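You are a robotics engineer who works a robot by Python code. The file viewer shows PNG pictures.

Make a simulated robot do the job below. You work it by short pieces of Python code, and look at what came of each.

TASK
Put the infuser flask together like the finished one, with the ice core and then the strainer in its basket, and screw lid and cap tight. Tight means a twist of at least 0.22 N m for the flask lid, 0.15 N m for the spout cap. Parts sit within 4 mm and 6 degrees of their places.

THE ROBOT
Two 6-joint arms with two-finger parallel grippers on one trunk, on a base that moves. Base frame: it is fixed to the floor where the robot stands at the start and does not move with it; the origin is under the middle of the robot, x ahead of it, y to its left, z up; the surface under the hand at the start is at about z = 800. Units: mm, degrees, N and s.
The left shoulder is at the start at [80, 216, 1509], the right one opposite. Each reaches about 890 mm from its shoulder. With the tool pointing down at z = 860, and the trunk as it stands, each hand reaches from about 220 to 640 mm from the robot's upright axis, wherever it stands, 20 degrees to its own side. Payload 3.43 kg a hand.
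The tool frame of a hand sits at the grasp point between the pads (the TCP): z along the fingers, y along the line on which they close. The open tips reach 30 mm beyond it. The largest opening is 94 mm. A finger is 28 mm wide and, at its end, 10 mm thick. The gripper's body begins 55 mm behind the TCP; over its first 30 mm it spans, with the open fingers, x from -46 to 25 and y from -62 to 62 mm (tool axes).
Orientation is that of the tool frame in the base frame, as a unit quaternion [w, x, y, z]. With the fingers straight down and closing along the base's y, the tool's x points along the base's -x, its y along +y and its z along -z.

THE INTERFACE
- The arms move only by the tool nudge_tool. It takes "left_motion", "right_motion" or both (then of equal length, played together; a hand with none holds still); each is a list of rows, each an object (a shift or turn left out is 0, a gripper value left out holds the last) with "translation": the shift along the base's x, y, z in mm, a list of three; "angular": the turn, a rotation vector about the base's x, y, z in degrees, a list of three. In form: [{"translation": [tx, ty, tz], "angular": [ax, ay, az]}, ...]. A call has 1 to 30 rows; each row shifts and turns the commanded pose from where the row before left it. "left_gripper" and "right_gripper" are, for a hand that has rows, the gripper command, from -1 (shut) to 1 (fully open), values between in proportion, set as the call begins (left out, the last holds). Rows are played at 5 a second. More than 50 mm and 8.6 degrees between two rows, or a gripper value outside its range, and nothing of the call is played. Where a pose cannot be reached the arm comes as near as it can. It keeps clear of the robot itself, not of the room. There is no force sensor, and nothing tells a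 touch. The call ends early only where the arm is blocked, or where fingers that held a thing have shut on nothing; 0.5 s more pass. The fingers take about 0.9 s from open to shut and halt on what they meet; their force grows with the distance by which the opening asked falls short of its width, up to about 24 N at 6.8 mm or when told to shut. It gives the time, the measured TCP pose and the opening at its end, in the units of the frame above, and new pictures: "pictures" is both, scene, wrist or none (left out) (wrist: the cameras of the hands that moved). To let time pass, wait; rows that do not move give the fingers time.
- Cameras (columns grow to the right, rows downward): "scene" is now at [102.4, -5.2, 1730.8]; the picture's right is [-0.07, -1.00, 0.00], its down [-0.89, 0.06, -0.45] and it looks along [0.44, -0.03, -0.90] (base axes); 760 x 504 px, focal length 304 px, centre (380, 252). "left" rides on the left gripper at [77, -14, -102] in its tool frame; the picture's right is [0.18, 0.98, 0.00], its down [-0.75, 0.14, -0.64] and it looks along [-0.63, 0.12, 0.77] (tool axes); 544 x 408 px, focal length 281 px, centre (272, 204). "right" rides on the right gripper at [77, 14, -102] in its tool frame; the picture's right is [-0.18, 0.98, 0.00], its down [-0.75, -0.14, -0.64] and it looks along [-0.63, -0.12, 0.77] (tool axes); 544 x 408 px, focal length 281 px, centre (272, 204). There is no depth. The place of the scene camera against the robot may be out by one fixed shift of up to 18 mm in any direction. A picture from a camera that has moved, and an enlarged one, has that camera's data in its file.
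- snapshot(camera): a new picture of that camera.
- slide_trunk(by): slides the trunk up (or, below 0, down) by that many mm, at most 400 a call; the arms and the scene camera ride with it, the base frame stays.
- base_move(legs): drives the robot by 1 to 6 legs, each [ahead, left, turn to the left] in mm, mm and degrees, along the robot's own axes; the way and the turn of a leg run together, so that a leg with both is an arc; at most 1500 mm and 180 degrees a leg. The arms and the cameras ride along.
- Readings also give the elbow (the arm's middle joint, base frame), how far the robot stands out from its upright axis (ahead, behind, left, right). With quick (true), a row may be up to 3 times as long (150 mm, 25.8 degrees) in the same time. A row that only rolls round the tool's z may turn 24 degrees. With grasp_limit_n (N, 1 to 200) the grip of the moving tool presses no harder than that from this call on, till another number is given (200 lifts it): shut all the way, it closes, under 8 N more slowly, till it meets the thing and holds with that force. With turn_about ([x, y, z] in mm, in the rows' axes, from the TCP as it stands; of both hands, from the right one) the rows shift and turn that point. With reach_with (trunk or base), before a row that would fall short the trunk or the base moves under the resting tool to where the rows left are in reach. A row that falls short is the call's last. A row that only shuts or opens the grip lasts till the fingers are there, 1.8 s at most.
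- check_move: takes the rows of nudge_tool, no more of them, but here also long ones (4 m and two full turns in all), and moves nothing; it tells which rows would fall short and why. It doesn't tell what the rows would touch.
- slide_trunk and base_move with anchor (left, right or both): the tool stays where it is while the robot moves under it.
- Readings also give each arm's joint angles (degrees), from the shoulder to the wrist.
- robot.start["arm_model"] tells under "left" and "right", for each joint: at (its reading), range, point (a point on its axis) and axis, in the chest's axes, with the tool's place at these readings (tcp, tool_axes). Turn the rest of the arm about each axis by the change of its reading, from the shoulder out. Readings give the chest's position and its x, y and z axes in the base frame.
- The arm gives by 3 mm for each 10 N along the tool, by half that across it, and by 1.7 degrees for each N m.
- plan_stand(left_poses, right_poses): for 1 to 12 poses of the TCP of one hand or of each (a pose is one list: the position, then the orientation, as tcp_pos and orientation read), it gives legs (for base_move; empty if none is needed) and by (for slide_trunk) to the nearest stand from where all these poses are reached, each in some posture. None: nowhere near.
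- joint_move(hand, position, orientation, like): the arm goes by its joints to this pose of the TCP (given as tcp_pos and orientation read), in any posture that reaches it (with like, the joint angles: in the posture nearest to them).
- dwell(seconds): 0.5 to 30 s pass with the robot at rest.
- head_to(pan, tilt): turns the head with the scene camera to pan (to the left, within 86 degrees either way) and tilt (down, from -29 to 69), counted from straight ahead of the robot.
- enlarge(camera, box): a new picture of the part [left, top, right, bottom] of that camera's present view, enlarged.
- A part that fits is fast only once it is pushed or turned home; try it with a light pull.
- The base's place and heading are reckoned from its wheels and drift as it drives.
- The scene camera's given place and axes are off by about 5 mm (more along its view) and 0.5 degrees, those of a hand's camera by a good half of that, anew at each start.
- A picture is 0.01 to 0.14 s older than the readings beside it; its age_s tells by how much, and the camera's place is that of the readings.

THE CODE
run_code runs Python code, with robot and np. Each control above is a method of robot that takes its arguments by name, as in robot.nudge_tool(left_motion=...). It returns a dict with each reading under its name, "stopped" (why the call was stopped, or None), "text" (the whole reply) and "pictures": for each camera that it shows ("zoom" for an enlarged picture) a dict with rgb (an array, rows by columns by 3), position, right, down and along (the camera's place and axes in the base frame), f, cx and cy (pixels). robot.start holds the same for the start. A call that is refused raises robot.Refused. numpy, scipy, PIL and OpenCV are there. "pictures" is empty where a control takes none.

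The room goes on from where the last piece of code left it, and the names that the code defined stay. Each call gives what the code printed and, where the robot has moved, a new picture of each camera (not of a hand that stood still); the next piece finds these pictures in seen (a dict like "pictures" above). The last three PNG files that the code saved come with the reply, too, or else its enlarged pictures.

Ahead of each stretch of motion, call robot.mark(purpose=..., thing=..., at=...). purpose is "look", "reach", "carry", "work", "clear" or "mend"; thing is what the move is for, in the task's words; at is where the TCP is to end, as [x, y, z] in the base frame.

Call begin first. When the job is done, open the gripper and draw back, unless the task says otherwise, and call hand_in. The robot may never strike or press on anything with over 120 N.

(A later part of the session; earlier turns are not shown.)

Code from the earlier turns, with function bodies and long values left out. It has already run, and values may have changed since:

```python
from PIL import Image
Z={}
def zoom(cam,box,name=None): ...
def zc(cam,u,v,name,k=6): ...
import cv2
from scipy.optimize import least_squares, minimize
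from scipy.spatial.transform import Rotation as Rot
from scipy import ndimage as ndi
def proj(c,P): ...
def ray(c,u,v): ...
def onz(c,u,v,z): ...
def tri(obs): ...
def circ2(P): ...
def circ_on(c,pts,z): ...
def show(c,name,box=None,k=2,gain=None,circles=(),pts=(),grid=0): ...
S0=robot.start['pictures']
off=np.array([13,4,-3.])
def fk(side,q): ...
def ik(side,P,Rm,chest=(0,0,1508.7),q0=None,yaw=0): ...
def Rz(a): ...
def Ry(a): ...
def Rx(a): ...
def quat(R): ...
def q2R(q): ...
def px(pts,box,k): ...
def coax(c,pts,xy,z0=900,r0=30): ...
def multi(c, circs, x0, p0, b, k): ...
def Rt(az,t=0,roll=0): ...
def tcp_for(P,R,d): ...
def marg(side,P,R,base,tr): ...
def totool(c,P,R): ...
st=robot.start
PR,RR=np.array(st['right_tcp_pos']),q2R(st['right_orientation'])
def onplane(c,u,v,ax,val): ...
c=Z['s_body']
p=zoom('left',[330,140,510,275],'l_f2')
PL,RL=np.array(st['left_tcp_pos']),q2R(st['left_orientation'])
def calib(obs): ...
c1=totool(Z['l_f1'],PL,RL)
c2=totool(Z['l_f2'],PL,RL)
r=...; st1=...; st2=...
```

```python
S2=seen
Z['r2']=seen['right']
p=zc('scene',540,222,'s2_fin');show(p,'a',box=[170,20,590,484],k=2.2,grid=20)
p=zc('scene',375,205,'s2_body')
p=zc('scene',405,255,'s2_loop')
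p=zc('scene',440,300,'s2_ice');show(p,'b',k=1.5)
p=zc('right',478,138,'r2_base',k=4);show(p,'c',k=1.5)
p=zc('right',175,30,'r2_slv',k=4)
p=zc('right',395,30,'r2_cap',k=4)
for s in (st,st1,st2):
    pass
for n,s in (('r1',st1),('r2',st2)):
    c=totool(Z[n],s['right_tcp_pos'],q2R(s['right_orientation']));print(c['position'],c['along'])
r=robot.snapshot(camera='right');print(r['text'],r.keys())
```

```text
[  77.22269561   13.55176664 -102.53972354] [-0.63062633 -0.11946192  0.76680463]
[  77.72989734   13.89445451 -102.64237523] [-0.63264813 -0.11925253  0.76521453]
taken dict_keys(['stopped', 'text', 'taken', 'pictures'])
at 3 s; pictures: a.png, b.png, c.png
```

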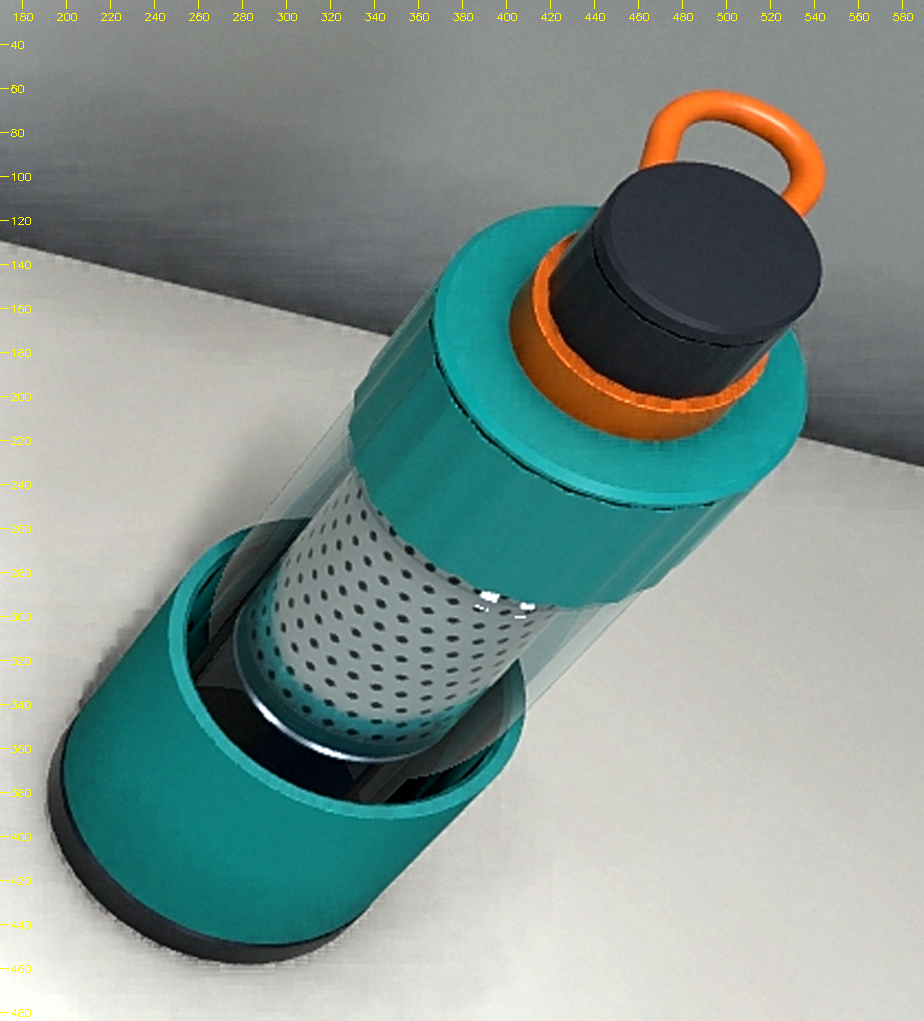

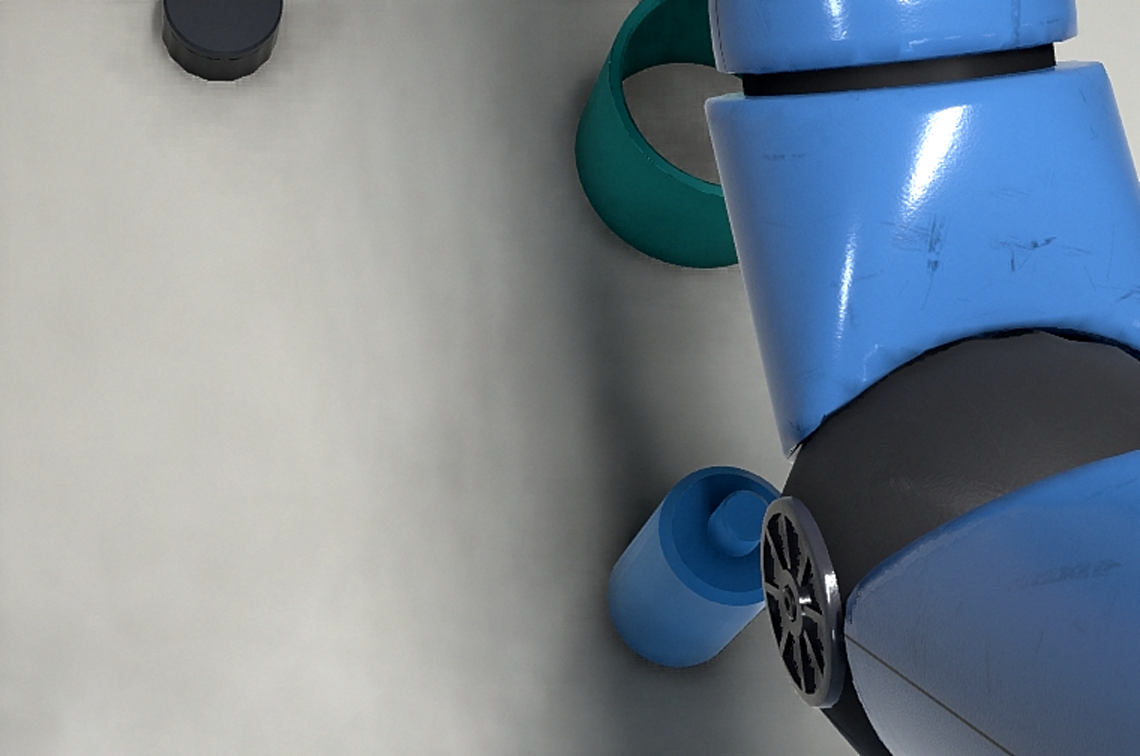

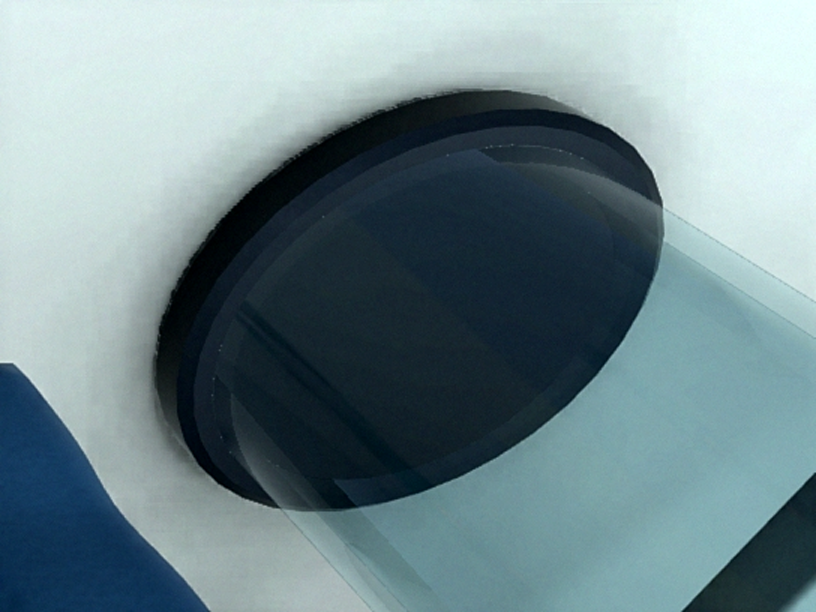

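```python
DIM=dict(o=0,b_r=38,b_h=8,b_H=168,b_nr=29.2,b_ni=25.8,b_sh=147,b_sr=33,
 s_h=60,s_ro=37.9,s_ri=33.8,k_r=24.3,k_ri=21,k_h=112,k_fh=102.7,k_fr=28.4,k_b=0.5,
 i_r=19.6,i_b=1.5,i_h=79.5,i_h2=83,i_r2=16.7,i_h3=100,i_rk=7,
 t_r=24.3,t_h=8,t_rk=7.5,t_h2=20,l_r=34.7,l_h=37.3,l_rs=14.4,l_h2=65.5,l_ri=11.5,l_rb=34.7,c_r=19.7,c_h=18.5,c_rb=19.7,p_r=21.7,p_ri=15.7,p_h=8)
CIRC=dict(body=[('o','b_r'),('b_h','b_r','far'),('b_H','b_nr','far'),('b_H','b_ni','near')],
 fin=[('o','b_r')],
 sleeve=[('o','s_ro'),('o','s_ri'),('s_h','s_ro'),('s_h','s_ri')],
 basket=[('k_b','k_r'),('k_h','k_r'),('k_h','k_ri'),('k_fh','k_fr')],
 ice=[('i_b','i_r'),('i_h','i_r'),('i_h2','i_r2'),('i_h2','i_rk'),('i_h3','i_rk')],
 strainer=[('t_h','t_r'),('t_h','t_rk'),('t_h2','t_rk')],
 lid=[('o','l_rb'),('l_h','l_r'),('l_h2','l_rs'),('l_h2','l_ri')],
 cap=[('o','c_rb'),('c_h','c_r','far')],
 loop=[('o','p_r'),('o','p_ri'),('p_h','p_r'),('p_h','p_ri','near')])
SOL=dict(body=[('o','b_h','o','b_r')],fin=[('o','b_H','o','b_r')],sleeve=[('o','s_h','s_ri','s_ro')],basket=[('k_b','k_h','k_ri','k_r'),(100,'k_fh','k_ri','k_fr')],
 ice=[('i_b','i_h','o','i_r'),('i_b','i_h2','o','i_r2'),('i_b','i_h3','o','i_rk')],strainer=[(5,'t_h','o','t_r'),('o','t_h2','o','t_rk')],
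 lid=[('o','l_h','o','l_r'),('o','l_h2','l_ri','l_rs')],cap=[('o','c_h','o','c_r')],loop=[('o','p_h','p_ri','p_r')])
def dv(k,D=None): return (D or DIM).get(k,k)
def poseR(pose): return Rot.from_rotvec(np.radians([pose[3],pose[4],0])).as_matrix() if len(pose)>3 else np.eye(3)
def visible(c,X,scene,hands):
    d=c['position']-X; L=np.linalg.norm(d,axis=1,keepdims=True); d=d/L
    ts=np.r_[np.arange(1,60,1.),np.arange(60,400,2.)]
    Q=X[:,None,:]+d[:,None,:]*np.minimum(ts[None,:,None],L[:,:,None]-1)
    hit=np.zeros(Q.shape[:2],bool)
    for part,pose in scene.items():
        q=(Q-np.array(pose[:3]))@poseR(pose); rr=np.hypot(q[...,0],q[...,1])
        for s in SOL[part]:
            z0,z1,ri,ro=[dv(k) for k in s]
            hit|=(q[...,2]>z0+.2)&(q[...,2]<z1-.2)&(rr<ro-.05)&(rr>(ri+.05 if ri>0 else -1))
    for P,R,g in hands:
        q=(Q-P)@R;x,y,z=q[...,0],np.abs(q[...,1]),q[...,2]
        hit|=(abs(x)<17)&(y>g/2-2.5)&(y<g/2+13)&(z<33)&(z>-60)
        hit|=(abs(x)<17)&(y>g/2-6)&(y<g/2+17)&(z<3)&(z>-60)
        hit|=(abs(x)<28)&(y<66)&(z<-52)&(z>-130)
    return ~hit.any(1)
def cpts(pose,z,r,a): return np.c_[r*np.cos(a),r*np.sin(a),np.full_like(a,z)]@poseR(pose).T+np.array(pose[:3])
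def edges(c,part,pose,wmm=2.,scene=None,hands=(),n=90,thr=2.0,only=None):
    if '_sm' not in c: c['_sm']=ndi.gaussian_filter(c['rgb'].astype(float),(0.9,0.9,0))
    im=c['_sm'];H,W=im.shape[:2];out=[]
    sc=dict(scene or {});sc[part]=pose
    for ci,cc in enumerate(CIRC[part]):
        if only is not None and ci not in only: continue
        z,r=dv(cc[0]),dv(cc[1]);a=np.linspace(0,2*np.pi,n if r>10 else n//2,endpoint=False)
        X=cpts(pose,z,r,a);ok=visible(c,X,sc,hands)&((X-c['position'])@c['along']>20)
        if len(cc)>2:
            nn=cpts(pose,z,r+1,a)-X;d=c['position']-X;ax=poseR(pose)[:,2];d-=np.outer(d@ax,ax);s=(nn*d).sum(1)/np.linalg.norm(d,axis=1)
            ok&=(s>0.1) if cc[2]=='near' else (s<-0.1)
        q=proj(c,X);t=proj(c,cpts(pose,z,r,a+.01))-q;t/=np.linalg.norm(t,axis=1,keepdims=True);N=np.c_[-t[:,1],t[:,0]]
        for i in np.where(ok)[0]:
            w=max(2.5,wmm*c['f']/((X[i]-c['position'])@c['along']))
            s=np.arange(-w-1,w+1.01,.25);S=q[i]+s[:,None]*N[i]
            if S.min()<2 or S[:,0].max()>W-2 or S[:,1].max()>H-2: continue
            pr=sum(np.stack([ndi.map_coordinates(im[...,k],[S[:,1]-.5+j*t[i,1],S[:,0]-.5+j*t[i,0]],order=1) for k in range(3)],1) for j in (-1.5,0,1.5))/3
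            g=np.linalg.norm(pr[8:]-pr[:-8],axis=1)/2;ss=s[4:-4]
            pk=[j for j in range(1,len(g)-1) if g[j]>=g[j-1] and g[j]>g[j+1] and g[j]>thr]
            if not pk: continue
            j=max(pk,key=lambda j:g[j]*np.exp(-.5*(ss[j]/w)**2*1.5))
            out.append((ci,a[i],*(q[i]+ss[j]*N[i]),*N[i]))
    return np.array(out).reshape(-1,6)
def eres(c,part,pose,E,D=None):
    res=np.zeros(len(E))
    for ci in np.unique(E[:,0]).astype(int):
        m=E[:,0]==ci;cc=CIRC[part][ci];z,r=dv(cc[0],D),dv(cc[1],D);a=E[m,1].copy()
        for _ in range(2):
            X=cpts(pose,z,r,a);q=proj(c,X);t=(proj(c,cpts(pose,z,r,a+1e-3))-q)/1e-3
            d=E[m,2:4]-q;a=a+np.clip((d*t).sum(1)/(t*t).sum(1),-.15,.15)
        t/=np.linalg.norm(t,axis=1,keepdims=True)
        res[m]=(d[:,1]*t[:,0]-d[:,0]*t[:,1])*((X-c['position'])@c['along'])/c['f']
    return res
def fitpart(views,part,pose,free=(0,1),ws=(4,2,1),scene=None,only=None,thr=2.0,verbose=True):
    pose=np.r_[pose,0,0][:5].astype(float) if len(pose)==3 else np.array(pose,float);free=list(free)
    for w in ws:
        Es=[edges(c,part,pose,w,scene,c.get('hands',()),only=only,thr=thr) for c in views]
        def f(p):
            q=pose.copy();q[free]=p
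            return np.concatenate([eres(c,part,q,E) for c,E in zip(views,Es)])
        s=least_squares(f,pose[free],loss='cauchy',f_scale=max(.2,w/5),diff_step=None);pose[free]=s.x
    if verbose: print(part,np.round(pose,2),'n',[len(E) for E in Es],'med',round(float(np.median(abs(s.fun))),2))
    return pose,Es
def overlay(c,scene,name,k=1.6,box=None,gain=None,Es=()):
    show(c,name,k=k,box=box,gain=gain);im=np.array(Image.open(name+'.png'));o=np.array(box[:2]) if box else 0
    for part,pose in scene.items():
        for cc in CIRC[part]:
            X=cpts(pose,dv(cc[0]),dv(cc[1]),np.linspace(0,6.283,60));ok=visible(c,X,scene,c.get('hands',()))&((X-c['position'])@c['along']>20)
            for u,v in (proj(c,X)[ok]-o)*k-.5: cv2.circle(im,(int(round(u)),int(round(v))),1,(255,0,0),-1)
    for E in Es:
        for u,v in (E[:,2:4]-o)*k-.5: cv2.circle(im,(int(round(u)),int(round(v))),1,(255,255,0),-1)
    Image.fromarray(im).save(name+'.png')
np.set_printoptions(suppress=True,precision=2,linewidth=160)
def hands_of(s): return [(np.array(s[h+'_tcp_pos']),q2R(s[h+'_orientation']),s[h+'_finger_gap']) for h in ('left','right')]
# camera corrections: translation and rotation in the camera's own axes
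CAL=dict(scene=np.zeros(6),left=np.zeros(6),right=np.zeros(6))
def axes(c): return np.c_[c['right'],c['down'],c['along']]
CAL['scene'][:3]=axes(S0['scene']).T@np.array([15,3.5,-3.])
CAL['right'][:3]=axes(S0['right']).T@RR@np.array([1.15,1.1,2.]);CAL['left'][:3]=axes(S0['left']).T@RL@np.array([-1,-2.4,2.])
def cor(c,cal=None,extra=None):
    p=np.array((cal or CAL)[c['cam']])+(0 if extra is None else extra);A=axes(c);d=dict(c)
    U,_,Vt=np.linalg.svd(A);A=U@Vt
    d['position']=c['position']+A@p[:3];B=A@Rot.from_rotvec(np.radians(p[3:6])).as_matrix()
    d['right'],d['down'],d['along']=B.T;return d
for n,c in Z.items():
    c['cam']={'s':'scene','l':'left','r':'right'}[n[0]];c['shot']=c['cam']+(n[1] if n[1] in '12' else '0')
    c['hands']=hands_of({'1':st1,'2':st2}.get(n[1],st));c['_sm']=ndi.gaussian_filter(c['rgb'].astype(float),(0.9,0.9,0))
P0=dict(body=(599,206.5),basket=(701,189.5),sleeve=(510.5,-92.2),ice=(366.5,-116),strainer=(442.2,-210),lid=(718.5,-80.3),cap=(508.8,67.3),loop=(473.2,214.8),fin=(672,-271))
OBS=[]
for n,parts in [('s_body',['body','basket']),('s_loop',['cap','loop']),('s_sleeve',['sleeve','ice','strainer']),('s_lid',['lid','fin']),('r_fin',['fin']),('r_sleeve',['sleeve']),('l_body',['body']),
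  ('r1_lid',['lid']),('s2_fin',['fin']),('s2_body',['body','basket']),('s2_loop',['cap','loop']),('r2_base',['body']),('r2_slv',['sleeve']),('r2_cap',['cap']),('r1',['body','cap','sleeve'])]:
    for part in parts:
        print(n,end=' ')
        pose,Es=fitpart([cor(Z[n])],part,[*P0[part],797],ws=(8,4,2,1))
        OBS.append((n,part,Es[0],pose))
```

```text
s_body body [599.04 206.9  797.     0.     0.  ] n [156] med 0.17
s_body basket [700.8  189.37 797.     0.     0.  ] n [285] med 0.22
s_loop cap [508.41  67.37 797.     0.     0.  ] n [89] med 0.12
s_loop loop [473.05 214.67 797.     0.     0.  ] n [213] med 0.18
s_sleeve sleeve [510.27 -92.31 797.     0.     0.  ] n [260] med 0.13
s_sleeve ice [ 365.98 -115.84  797.      0.      0.  ] n [293] med 0.16
s_sleeve strainer [ 441.7  -209.54  797.      0.      0.  ] n [159] med 0.22
s_lid lid [718.68 -80.28 797.     0.     0.  ] n [315] med 0.23
s_lid fin [ 672.72 -269.75  797.      0.      0.  ] n [44] med 0.03
r_fin fin [ 672.08 -269.93  797.      0.      0.  ] n [42] med 0.01
r_sleeve sleeve [509.52 -92.54 797.     0.     0.  ] n [158] med 0.21
l_body body [599.21 205.6  797.     0.     0.  ] n [153] med 0.12
r1_lid lid [719.15 -74.35 797.     0.     0.  ] n [214] med 0.22
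s2_fin fin [ 675.37 -263.47  797.      0.      0.  ] n [44] med 0.09
s2_body body [596.28 213.   797.     0.     0.  ] n [158] med 0.18
s2_body basket [698.22 196.83 797.     0.     0.  ] n [282] med 0.23
s2_loop cap [507.24  72.61 797.     0.     0.  ] n [88] med 0.11
s2_loop loop [470.19 219.57 797.     0.     0.  ] n [212] med 0.16
r2_base body [597.05 211.5  797.     0.     0.  ] n [78] med 0.12
r2_slv sleeve [510.42 -87.34 797.     0.     0.  ] n [60] med 0.08
r2_cap cap [507.26  71.83 797.     0.     0.  ] n [47] med 0.05
r1 body [597.15 211.25 797.     0.     0.  ] n [141] med 0.34
r1 cap [507.29  71.76 797.     0.     0.  ] n [33] med 0.25
r1 sleeve [510.45 -87.36 797.     0.     0.  ] n [11] med 0.13
at 3 s; pictures: none, as the robot has not moved
```

```python
TZ=797.;ODO=np.array([0.,0,.55])
def odo(xy,o): return (Rz(-o[2])[:2,:2]@(np.array(xy)-o[:2]))
POS={k:Rz(.55)[:2,:2]@np.array(v) for k,v in P0.items()}
VIEWS=[(n,part,part) for n,part,_,_ in OBS]   # (picture, model, instance)
SHOT={}
FT=[('r_f1',(159,131),(1,1)),('r_f1',(156,390),(-1,1)),('r_f2',(777,95),(1,-1)),('r_f2',(883,331),(-1,-1)),('l_f1',(878,73),(1,-1)),('l_f1',(882,357),(-1,-1)),('l_f2',(239,85),(1,1)),('l_f2',(129,325),(-1,1))]
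FG=np.array([14,47.3,30.]);DIM0=dict(DIM)
def bundle(w=1.0,verbose=True):
    global TZ,ODO,FG
    shots=sorted({Z[n]['shot'] for n,_,_ in VIEWS})
    for s in shots: SHOT.setdefault(s,np.zeros(6))
    dn=[k for k in DIM if k not in('o','b_sh','b_sr')];pn=list(POS)
    def pose_of(n,inst,POS,TZ,ODO): 
        xy=POS[inst]
        return np.r_[odo(xy,ODO) if Z[n]['shot'] in('scene0','left0','right0') else xy,TZ]
    Es=[edges(cor(Z[n],extra=SHOT[Z[n]['shot']]),part,pose_of(n,inst,POS,TZ,ODO),w,hands=Z[n]['hands'],n=60) for n,part,inst in VIEWS]
    x0=np.r_[TZ,ODO,FG,CAL['scene'],CAL['left'],CAL['right'],[DIM[k] for k in dn],np.ravel([POS[k] for k in pn]),np.ravel([SHOT[s] for s in shots])]
    def un(x):
        i=25;D=dict(DIM);D.update(zip(dn,x[i:i+len(dn)]));i+=len(dn);P=dict(zip(pn,x[i:i+2*len(pn)].reshape(-1,2)));i+=2*len(pn)
        return x[0],x[1:4],x[4:7],dict(scene=x[7:13],left=x[13:19],right=x[19:25]),D,P,dict(zip(shots,x[i:].reshape(-1,6)))
    def f(x):
        T,O,F,C,D,P,SH=un(x);out=[]
        for (n,part,inst),E in zip(VIEWS,Es):
            if len(E)==0: continue
            e=eres(cor(Z[n],C,SH[Z[n]['shot']]),part,pose_of(n,inst,P,T,O),E,D)/.25
            out.append(np.sign(e)*np.sqrt(np.log1p(e*e))*.5)
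        for n,uv,sg in FT:
            c=cor(Z[n],C,SH[Z[n]['shot']]);Pp,Rr=(PR,RR) if n[0]=='r' else (PL,RL)
            out.append((proj(c,Pp+Rr@(F*[*sg,1]))[0]-np.array(uv)/2)/c['f']*150/.6)
        out+=[(F-[14,47.3,30])/[.3,.7,1],C['scene']/[12,12,12,.5,.5,.5],C['left']/[3,3,4,.3,.3,.3],C['right']/[3,3,4,.3,.3,.3],np.array([(D[k]-DIM0[k])/2 for k in dn])]
        out+=[SH[s]/([.4,.4,.4,.08,.08,.08] if s[0]!='s' else [.3,.3,.3,.03,.03,.03]) for s in shots]
        return np.concatenate(out)
    s=least_squares(f,x0,max_nfev=15,x_scale='jac')
    TZ,ODO,FG,C,D,P,SH=un(s.x);CAL.update(C);DIM.update(D);POS.update(P);SHOT.update(SH)
    if verbose:
        sd=un(np.sqrt(np.diag(np.linalg.inv(s.jac.T@s.jac))))
        print('TZ',TZ,sd[0],'ODO',ODO,'FG',FG)
        for k in CAL: print(k,CAL[k],sd[3][k])
        print({k:round(float(v),1) for k,v in DIM.items()});print({k:np.round(v,1).tolist() for k,v in POS.items()})
        for k in SH: print(k,SH[k])
import time;t0=time.time()
bundle(1.5,False);bundle(.8);print(time.time()-t0)
def sc(*names): return {k:np.r_[POS[k],TZ] for k in names}
overlay(cor(Z['s2_body']),sc('body','basket'),'a',k=2.4,box=[220,30,500,450])
overlay(cor(Z['r1_lid']),sc('lid'),'b',k=4,box=[180,95,390,300])
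```

```text
TZ 798.4834372796626 1.82960114627336 ODO [-0.84 -0.75  0.57] FG [13.86 47.72 29.8 ]
scene [-3.84 -4.37  9.01  0.38 -0.04  0.1 ] [1.11 1.05 1.72 0.06 0.06 0.1 ]
left [-3.38 -0.23  0.96  0.1   0.2   0.18] [0.64 0.78 1.71 0.1  0.17 0.19]
right [ 0.85 -2.44 -1.64  0.05  0.09  0.01] [0.53 0.76 1.72 0.08 0.11 0.1 ]
{'o': 0.0, 'b_r': 37.9, 'b_h': 8.5, 'b_H': 168.1, 'b_nr': 29.1, 'b_ni': 25.3, 'b_sh': 147.0, 'b_sr': 33.0, 's_h': 58.3, 's_ro': 37.9, 's_ri': 33.7, 'k_r': 24.6, 'k_ri': 21.0, 'k_h': 111.6, 'k_fh': 102.5, 'k_fr': 28.3, 'k_b': 1.6, 'i_r': 19.5, 'i_b': 2.9, 'i_h': 79.6, 'i_h2': 82.8, 'i_r2': 16.5, 'i_h3': 98.5, 'i_rk': 6.5, 't_r': 24.3, 't_h': 7.4, 't_rk': 7.3, 't_h2': 20.7, 'l_r': 34.4, 'l_h': 36.9, 'l_rs': 14.1, 'l_h2': 65.4, 'l_ri': 11.4, 'l_rb': 34.2, 'c_r': 19.6, 'c_h': 19.6, 'c_rb': 19.5, 'p_r': 21.4, 'p_ri': 16.1, 'p_h': 9.8}
{'body': [594.7, 211.9], 'basket': [696.7, 195.6], 'sleeve': [508.7, -87.6], 'ice': [363.9, -112.1], 'strainer': [441.0, -205.0], 'lid': [716.9, -73.9], 'cap': [505.0, 71.7], 'loop': [468.3, 218.3], 'fin': [672.5, -263.4]}
left0 [-0.06 -0.    0.01  0.01  0.01  0.01]
right0 [-0.12  0.19  0.26 -0.04 -0.03 -0.02]
right1 [-0.02 -0.08 -0.19  0.02  0.03 -0.  ]
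right2 [ 0.16 -0.15 -0.09  0.03  0.01  0.02]
scene0 [-0.1   0.12 -0.18 -0.01 -0.01  0.  ]
scene2 [ 0.1  -0.12  0.18  0.01  0.01 -0.  ]
37.511969566345215
at 3 s; pictures: a.png, b.png
```

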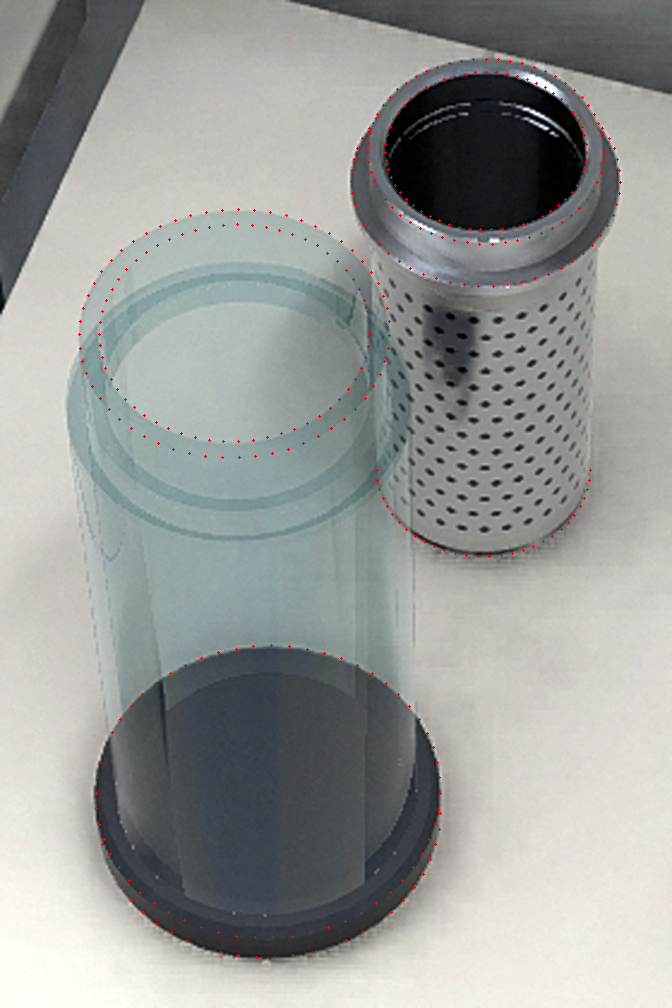

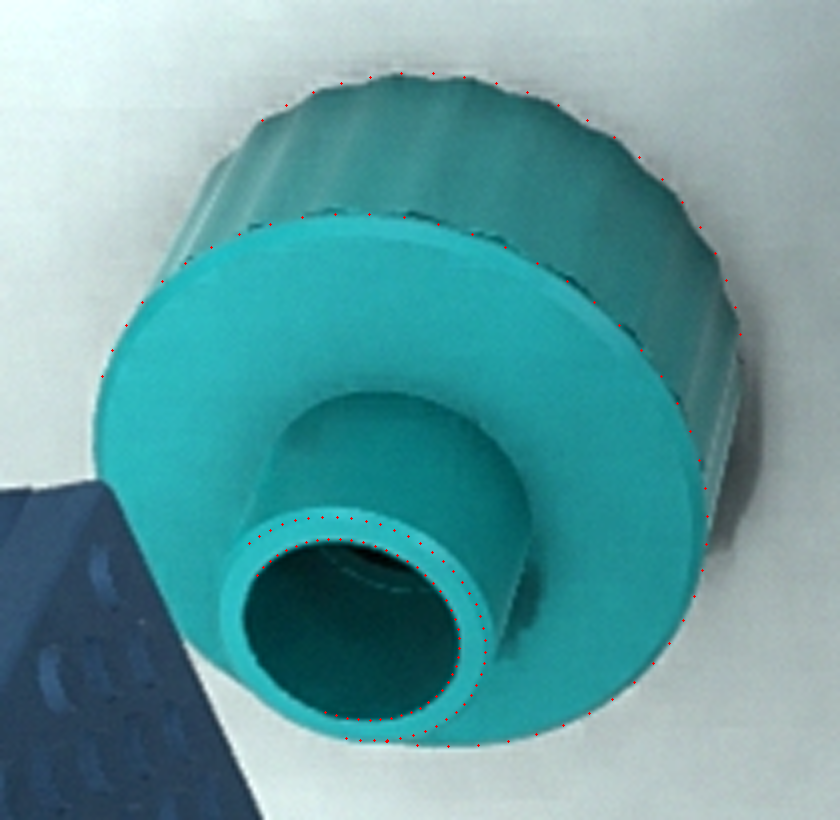

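```python
from scipy.spatial.transform import Slerp
ST=st2
CMD={h:[np.array(ST[h+'_tcp_pos'],float),q2R(ST[h+'_orientation'])] for h in ('left','right')}
def plan(start,wps,v=38,w=7.3,n=None,smooth=.35):
    Ps=np.array([start[0]]+[p for p,_ in wps],float);Rs=Rot.from_matrix([start[1]]+[r for _,r in wps])
    seg=[max(np.linalg.norm(Ps[i+1]-Ps[i])/v,np.degrees((Rs[i+1]*Rs[i].inv()).magnitude())/w,1e-3) for i in range(len(wps))]
    S=np.r_[0,np.cumsum(seg)];L=S[-1]
    nmin=int(np.ceil(L+1.5))
    n=max(n or 0,nmin)
    M=600;s=np.linspace(0,L,M);Pd=np.stack([np.interp(s,S,Ps[:,k]) for k in range(3)],1)
    if len(wps)>1 and smooth:
        pad=np.r_[2*Pd[0]-Pd[:0:-1],Pd,2*Pd[-1]-Pd[-2::-1]]
        Pd=ndi.gaussian_filter1d(pad,min(smooth/L*M,M/5),axis=0)[M-1:2*M-1]
    tt=np.linspace(0,n,n*20+1);ta=min(1.5,n/2);vel=np.minimum(1,np.minimum(tt,n-tt)/ta);u=np.r_[0,np.cumsum((vel[1:]+vel[:-1])/2)];u=u[::20]/u[-1]*L
    P=np.stack([np.interp(u,s,Pd[:,k]) for k in range(3)],1);R=Slerp(S,Rs)(np.clip(u,0,L))
    return [dict(translation=(P[i+1]-P[i]).tolist(),angular=np.degrees((R[i+1]*R[i].inv()).as_rotvec()).tolist()) for i in range(n)]
ZR=dict(translation=[0,0,0],angular=[0,0,0])
def rows_for(left=None,right=None,delay={},stretch=True,**kw):
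    W={h:w for h,w in (('left',left),('right',right)) if w is not None}
    R={h:plan(CMD[h],w,**kw) if w else [ZR] for h,w in W.items()}
    n=max(len(r)+delay.get(h,0) for h,r in R.items())
    for h in R:
        d=delay.get(h,0)
        if stretch and W[h]: R[h]=plan(CMD[h],W[h],**{**kw,'n':n-d})
        R[h]=([ZR]*d+R[h]+[ZR]*n)[:n]
    return {h+'_motion':r for h,r in R.items()},W
def gval(mm): return float(np.clip(mm/47-1,-1,1))
def report(r,hs=('left','right')):
    for h in hs:
        P=np.array(r[h+'_tcp_pos']);R=q2R(r[h+'_orientation'])
        print(h,P,'err',P-CMD[h][0],np.degrees(Rot.from_matrix(R@CMD[h][1].T).as_rotvec()),'gap',r[h+'_finger_gap'],'q',r[h+'_joint angles'])
    print('t',r['t'],'chest',r['chest position'],'stopped',r['stopped'])
    known=set(robot.start)
    ex={k:v for k,v in r.items() if k not in known}
    if ex: print(ex)
def go(left=None,right=None,lg=None,rg=None,extra={},**kw):
    global ST
    a,W=rows_for(left,right,**kw)
    if lg is not None: a['left_gripper']=gval(lg)
    if rg is not None: a['right_gripper']=gval(rg)
    r=robot.nudge_tool(**a,**extra);ST=r
    for h,w in W.items():
        if w: CMD[h]=[np.array(w[-1][0],float),w[-1][1]]
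    report(r,list(W))
    if r['stopped']: print(r['text'])
    return r
def chk(left=None,right=None,**kw):
    a,W=rows_for(left,right,**kw);print('rows',[len(v) for v in a.values()]);print(robot.check_move(**a)['text'])
def P3(k,z): return np.r_[POS[k],TZ+z]
UP=np.array([0,0,1.])
RB=Rt(37,13);PBg=tcp_for(P3('basket',102.5+4),RB,30)
RLr=Rt(-35,60);PLr=np.array([472,298,985.])
wr=[(np.array([668,105,985.]),Rt(33,9)),(PBg+UP*30,RB)]
wl=[(PLr,RLr)]
chk(left=wl,right=wr)
ch=ST['chest position']
print(ik('right',PBg,RB,ch,yaw=22.65),ik('right',tcp_for(P3('body',168+106.5+10),Rt(44,13),30),Rt(44,13),ch,yaw=22.65),ik('left',PLr,RLr,ch,yaw=22.65,q0=[0,20,0,70,60,-50,-80]))
```

```text
rows [13, 13]
every row is in reach
(array([-14.3,  47.3,   0. ,  39.1,   0. , -73.4,  -0. ]), 0.0) (array([ -21.6,   39.8,    0. ,   86.2,   -0. , -113.1,    0.2]), 0.0) (array([  9.5,   4.1,   0. ,  99.1,  54.8, -77.7, -66.6]), 0.0)
at 3 s; pictures: scene
```

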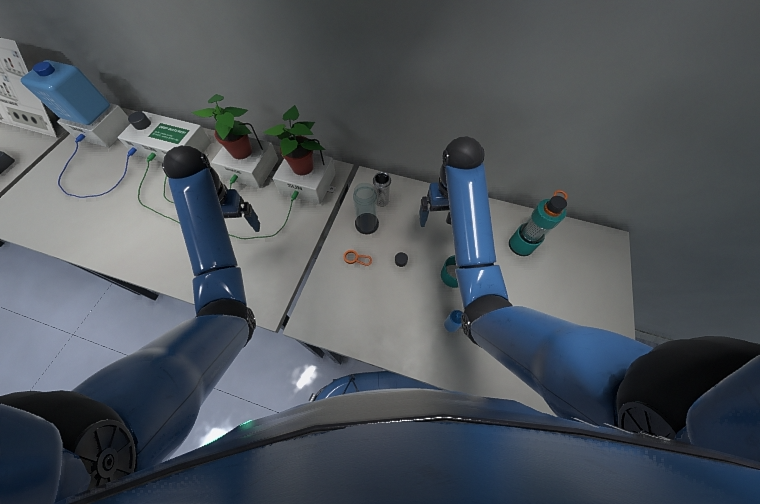

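```python
robot.mark(purpose='reach',thing='basket',at=PBg.round(1).tolist())
r=go(left=wl,right=wr,rg=64)
NS=[3]
def shot(cam,P,k,name,tag=None):
    """enlarged picture centred on the 3D point P (k=1: whole view)"""
    c=robot.snapshot(camera=cam)['pictures'][cam]
    if k>1:
        c['cam']=cam;u,v=proj(cor(c),P)[0];c=zc(cam,u,v,None,k)
    c['cam']=cam;c['shot']=cam+str(tag or ST['t']);c['hands']=hands_of(ST);c['_sm']=ndi.gaussian_filter(c['rgb'].astype(float),(0.9,0.9,0))
    Z[name]=c;return cor(c)
a=shot('right',P3('basket',70),1.8,'r3_bk');b=shot('left',P3('body',110),1.7,'l3_bd');c=shot('scene',P3('body',130),6,'s3_bd')
fitpart([a],'basket',P3('basket',0),free=(0,1,2));fitpart([b],'body',P3('body',0),free=(0,1,2));fitpart([c],'body',P3('body',0))
overlay(a,sc('basket'),'a');overlay(b,sc('body','basket'),'b');overlay(c,sc('body','basket'),'c')
```

```text
left [471.1 296.4 985.5] err [-0.9 -1.6  0.5] [-0.14 -0.03 -0.17] gap 94.2 q [9.5, 4.1, 0.0, 99.4, 54.8, -78.1, -66.4]
right [690.5 190.8 965.2] err [-0.79 -0.69  0.99] [-0.16 -0.12 -0.3 ] gap 64.1 q [-14.5, 45.7, 0.0, 47.9, -0.3, -80.5, 0.4]
t 6.3 chest [13.8, -32.2, 1409.2] stopped None
{"left joints allow a turn about the tool's z of": [100.0, -230.0], "right joints allow a turn about the tool's z of": [170.0, -170.0]}
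basket [696.28 195.24 802.62   0.     0.  ] n [99] med 0.4
numpy/_core/fromnumeric.py:3860: RuntimeWarning: Mean of empty slice.
  return _methods._mean(a, axis=axis, dtype=dtype,
numpy/_core/_methods.py:144: RuntimeWarning: invalid value encountered in scalar divide
  ret = ret.dtype.type(ret / rcount)
body [347.65 392.55 802.75   0.     0.  ] n [0] med nan
body [594.48 211.9  798.48   0.     0.  ] n [169] med 0.1
at 6 s; pictures: scene, right, left, a.png, b.png, c.png
```

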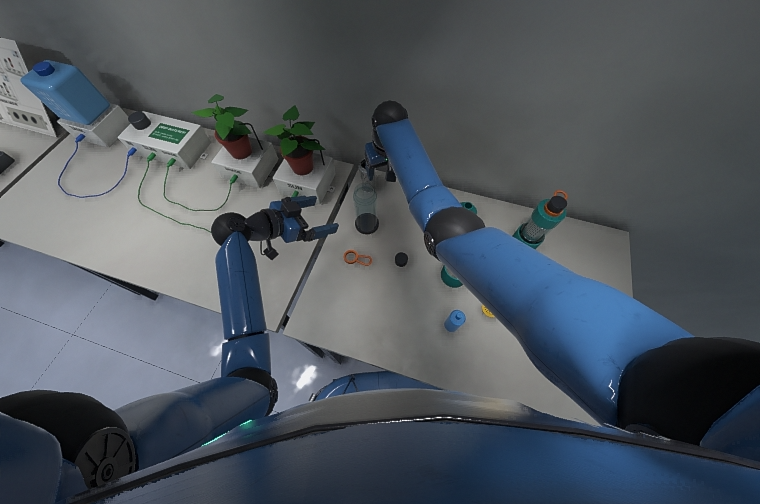

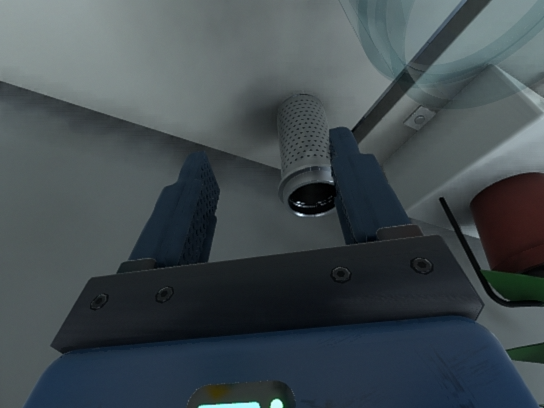

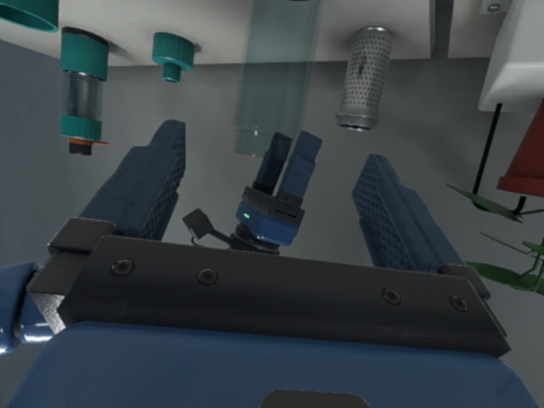

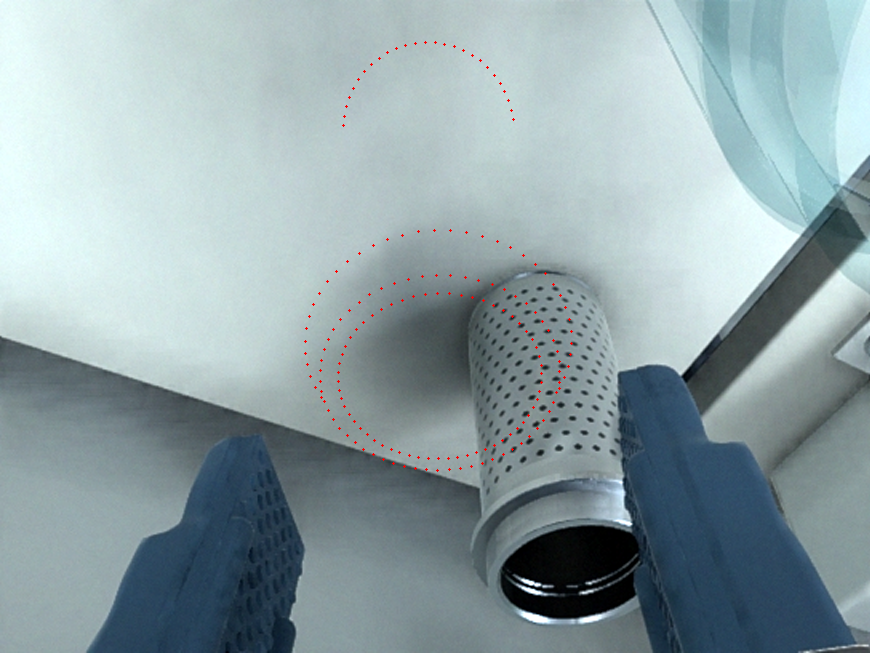

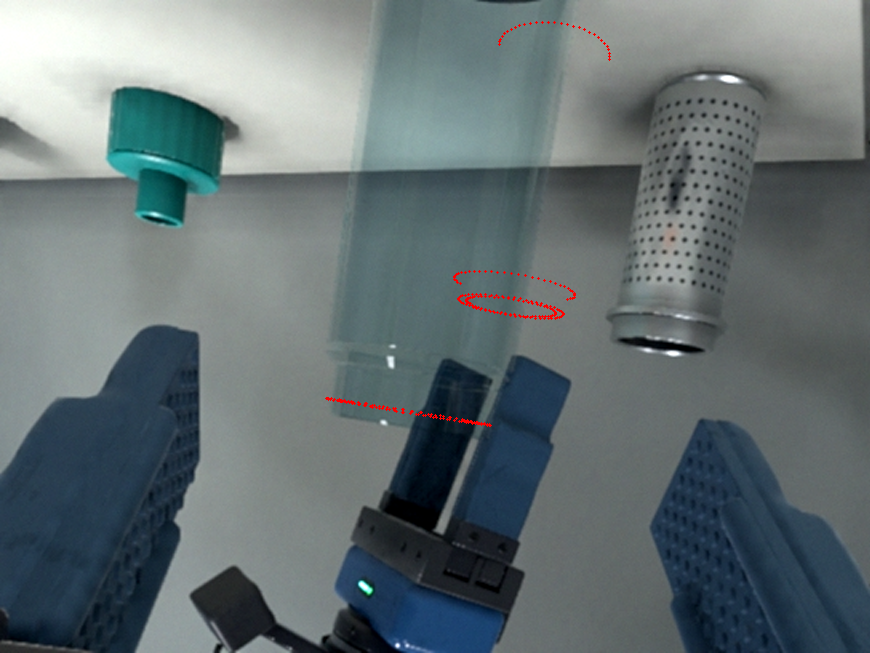

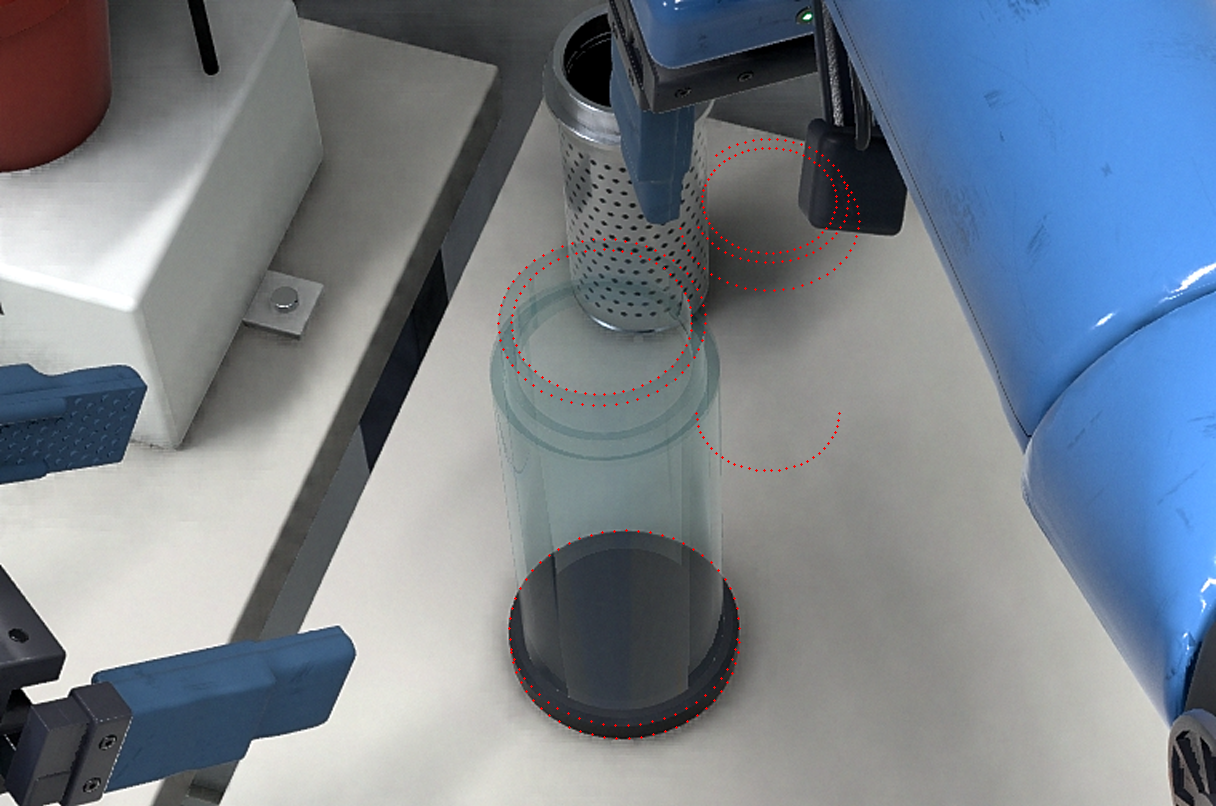

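```python
print(onz(c,640/1.6,333/1.6,TZ))
c2=shot('scene',[760,265,860],6,'s3_bk')
g=onz(c,640/1.6,333/1.6,TZ);d=g[:2]-c['position'][:2];g[:2]+=24*d/np.linalg.norm(d)
p,_=fitpart([c2],'basket',g,ws=(6,3,1.5,1));POS['basket2']=p[:2]
a=shot('right',p[:3]+UP*70,3,'r3_bk');b2=shot('left',p[:3]+UP*60,3,'l3_bk')
fitpart([a],'basket',p,free=(0,1,2));fitpart([b2],'basket',p,free=(0,1,2))
b=shot('left',P3('body',155),5,'l3_neck')
e=shot('scene',[440,-150,830],6,'s3_ice');e2=shot('scene',[480,140,810],6,'s3_loop')
for k in ('ice','strainer'): fitpart([e],k,P3(k,0));print('  was',POS[k])
for k in ('cap','loop'): fitpart([e2],k,P3(k,0));print('  was',POS[k])
f1=shot('left',P3('fin',110),2.8,'l3_fin');fitpart([f1],'lid',P3('lid',0),free=(0,1,2));print('  was',POS['lid'])
overlay(b2,{'basket':p},'a',k=2);overlay(b,sc('body'),'b',k=2);overlay(f1,sc('fin','lid'),'c',k=2)
```

```text
[716.09 249.42 798.48]
basket [737.79 256.92 798.48   0.     0.  ] n [101] med 0.15
basket [741.01 258.75 796.81   0.     0.  ] n [162] med 0.11
basket [749.2  254.13 796.16   0.     0.  ] n [124] med 0.32
ice [ 363.43 -112.05  798.48    0.      0.  ] n [295] med 0.02
  was [ 363.86 -112.12]
strainer [ 440.51 -204.96  798.48    0.      0.  ] n [64] med 0.16
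  was [ 440.99 -205.04]
cap [504.61  71.72 798.48   0.     0.  ] n [85] med 0.12
  was [504.96  71.73]
loop [467.97 218.31 798.48   0.     0.  ] n [216] med 0.01
  was [468.29 218.3 ]
lid [723.46 -79.44 800.13   0.     0.  ] n [264] med 0.37
  was [716.94 -73.9 ]
at 6 s; pictures: a.png, b.png, c.png
```

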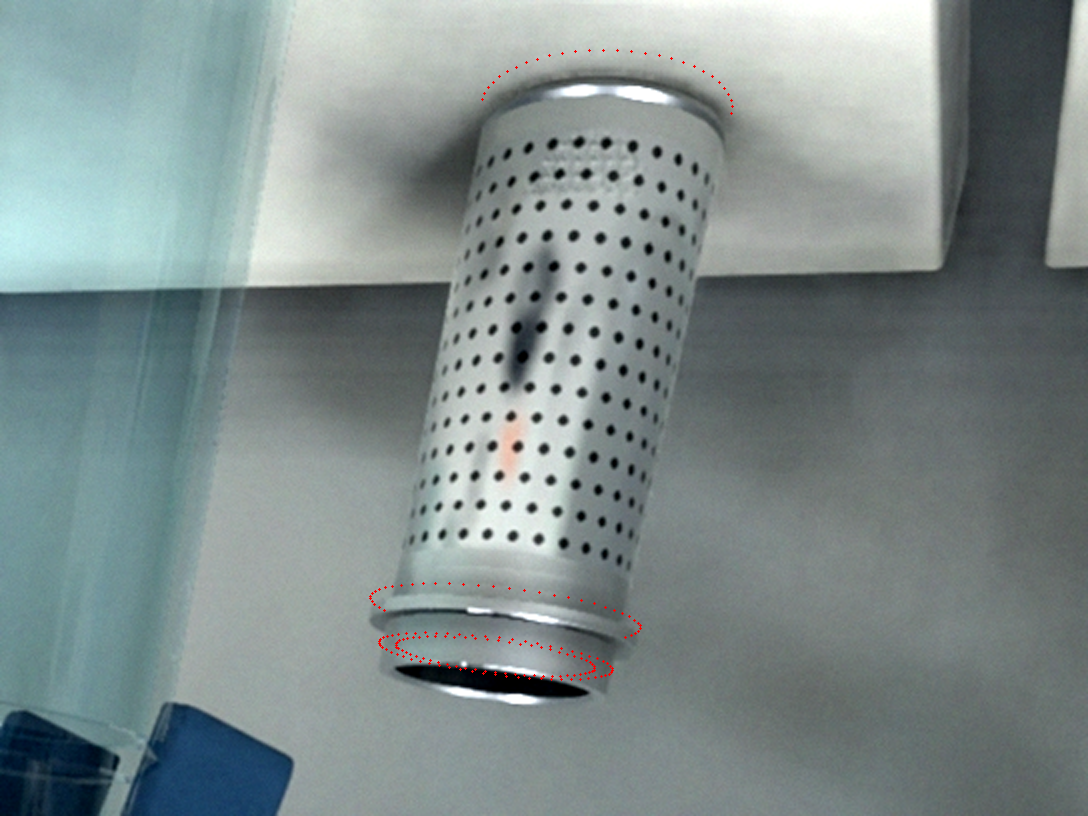

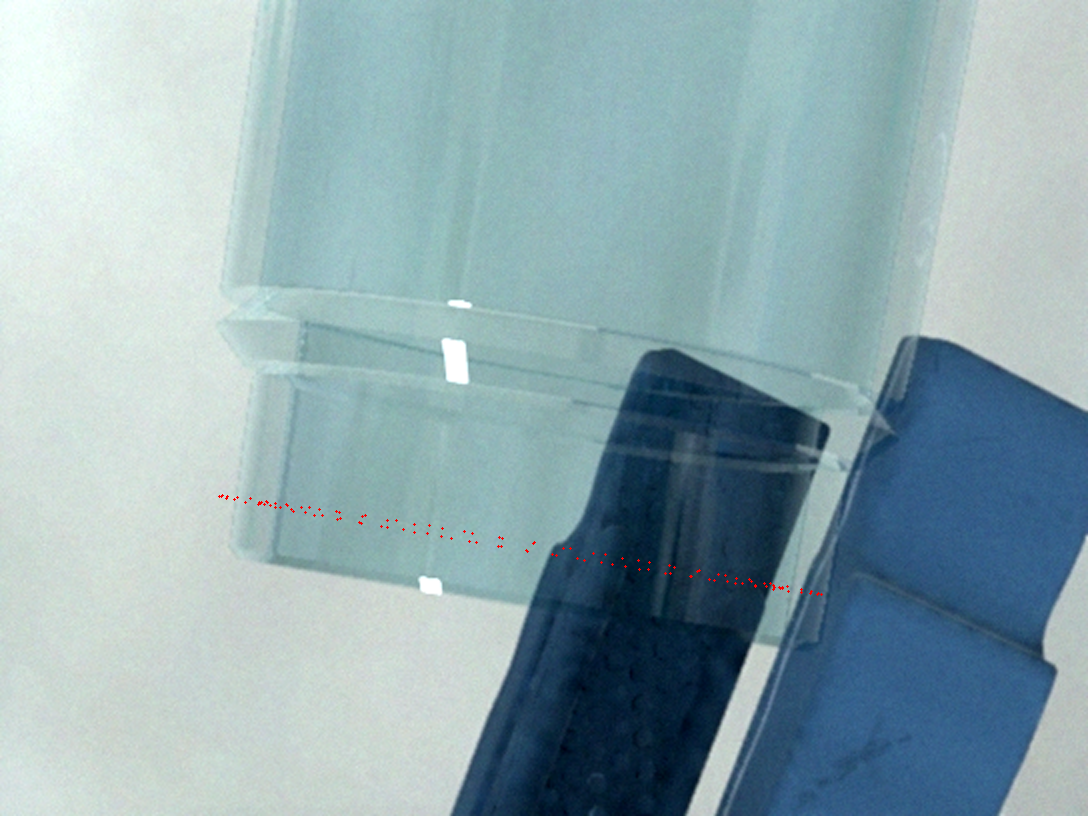

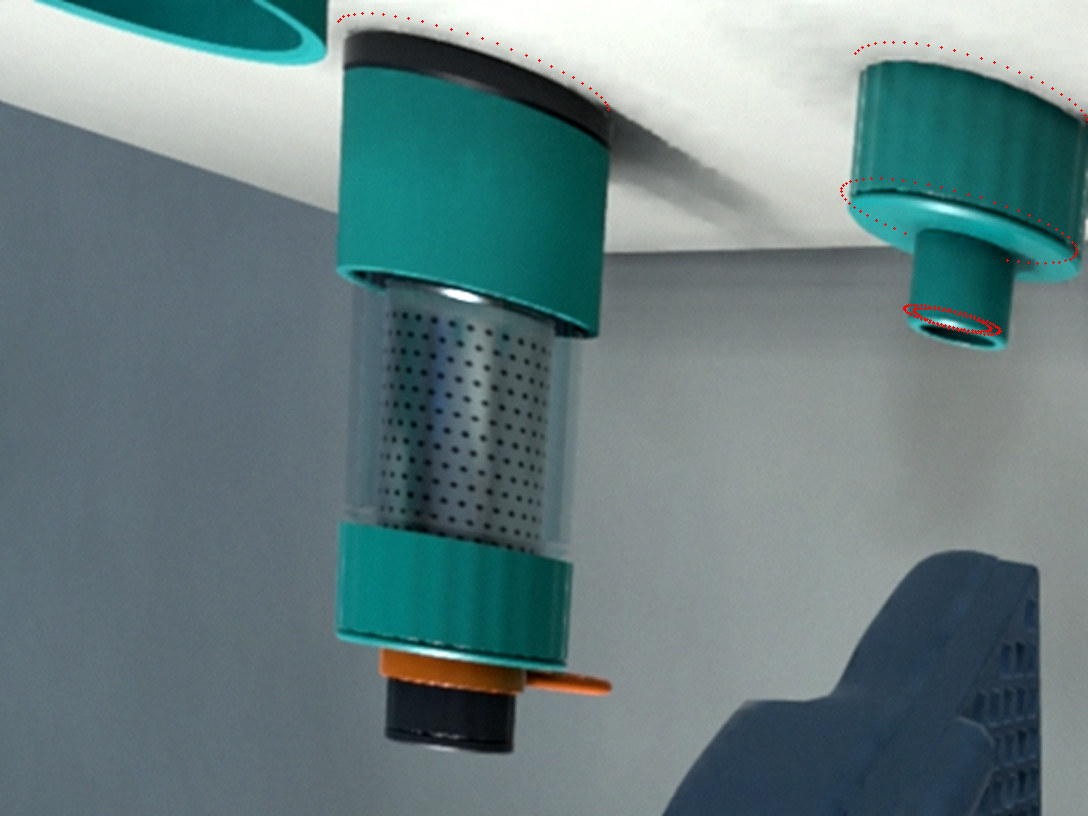

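```python
def tips(h,s=None):
    P,R,g=hands_of(s or ST)[0 if h=='left' else 1]
    return [P+R@np.array([sx*13.9,sy*(g/2+.6),29.8]) for sy in (1,-1) for sx in (1,-1)]
b=shot('left',np.mean(tips('right'),0)+UP*15,5,'l3_rt');show(b,'a',k=2,pts=tips('right'),grid=20)
b=shot('scene',np.array(ST['left_tcp_pos'])+[-30,20,10],6,'s3_lt');show(b,'b',k=1.8,pts=tips('left'),grid=20)
b=shot('scene',np.array(ST['right_tcp_pos']),6,'s3_rt');show(b,'c',k=3,box=[250,130,560,370],pts=tips('right'),grid=20)
for h in ('left','right'):
    p,R,_=fk(h,ST[h+'_joint angles']);A=np.array(ST['chest axes']).T
    print(h,A@p+ST['chest position'],ST[h+'_tcp_pos'])
```

```text
left [471.11 297.17 986.1 ] [471.1, 296.4, 985.5]
right [689.81 191.56 966.1 ] [690.5, 190.8, 965.2]
at 6 s; pictures: a.png, b.png, c.png
```

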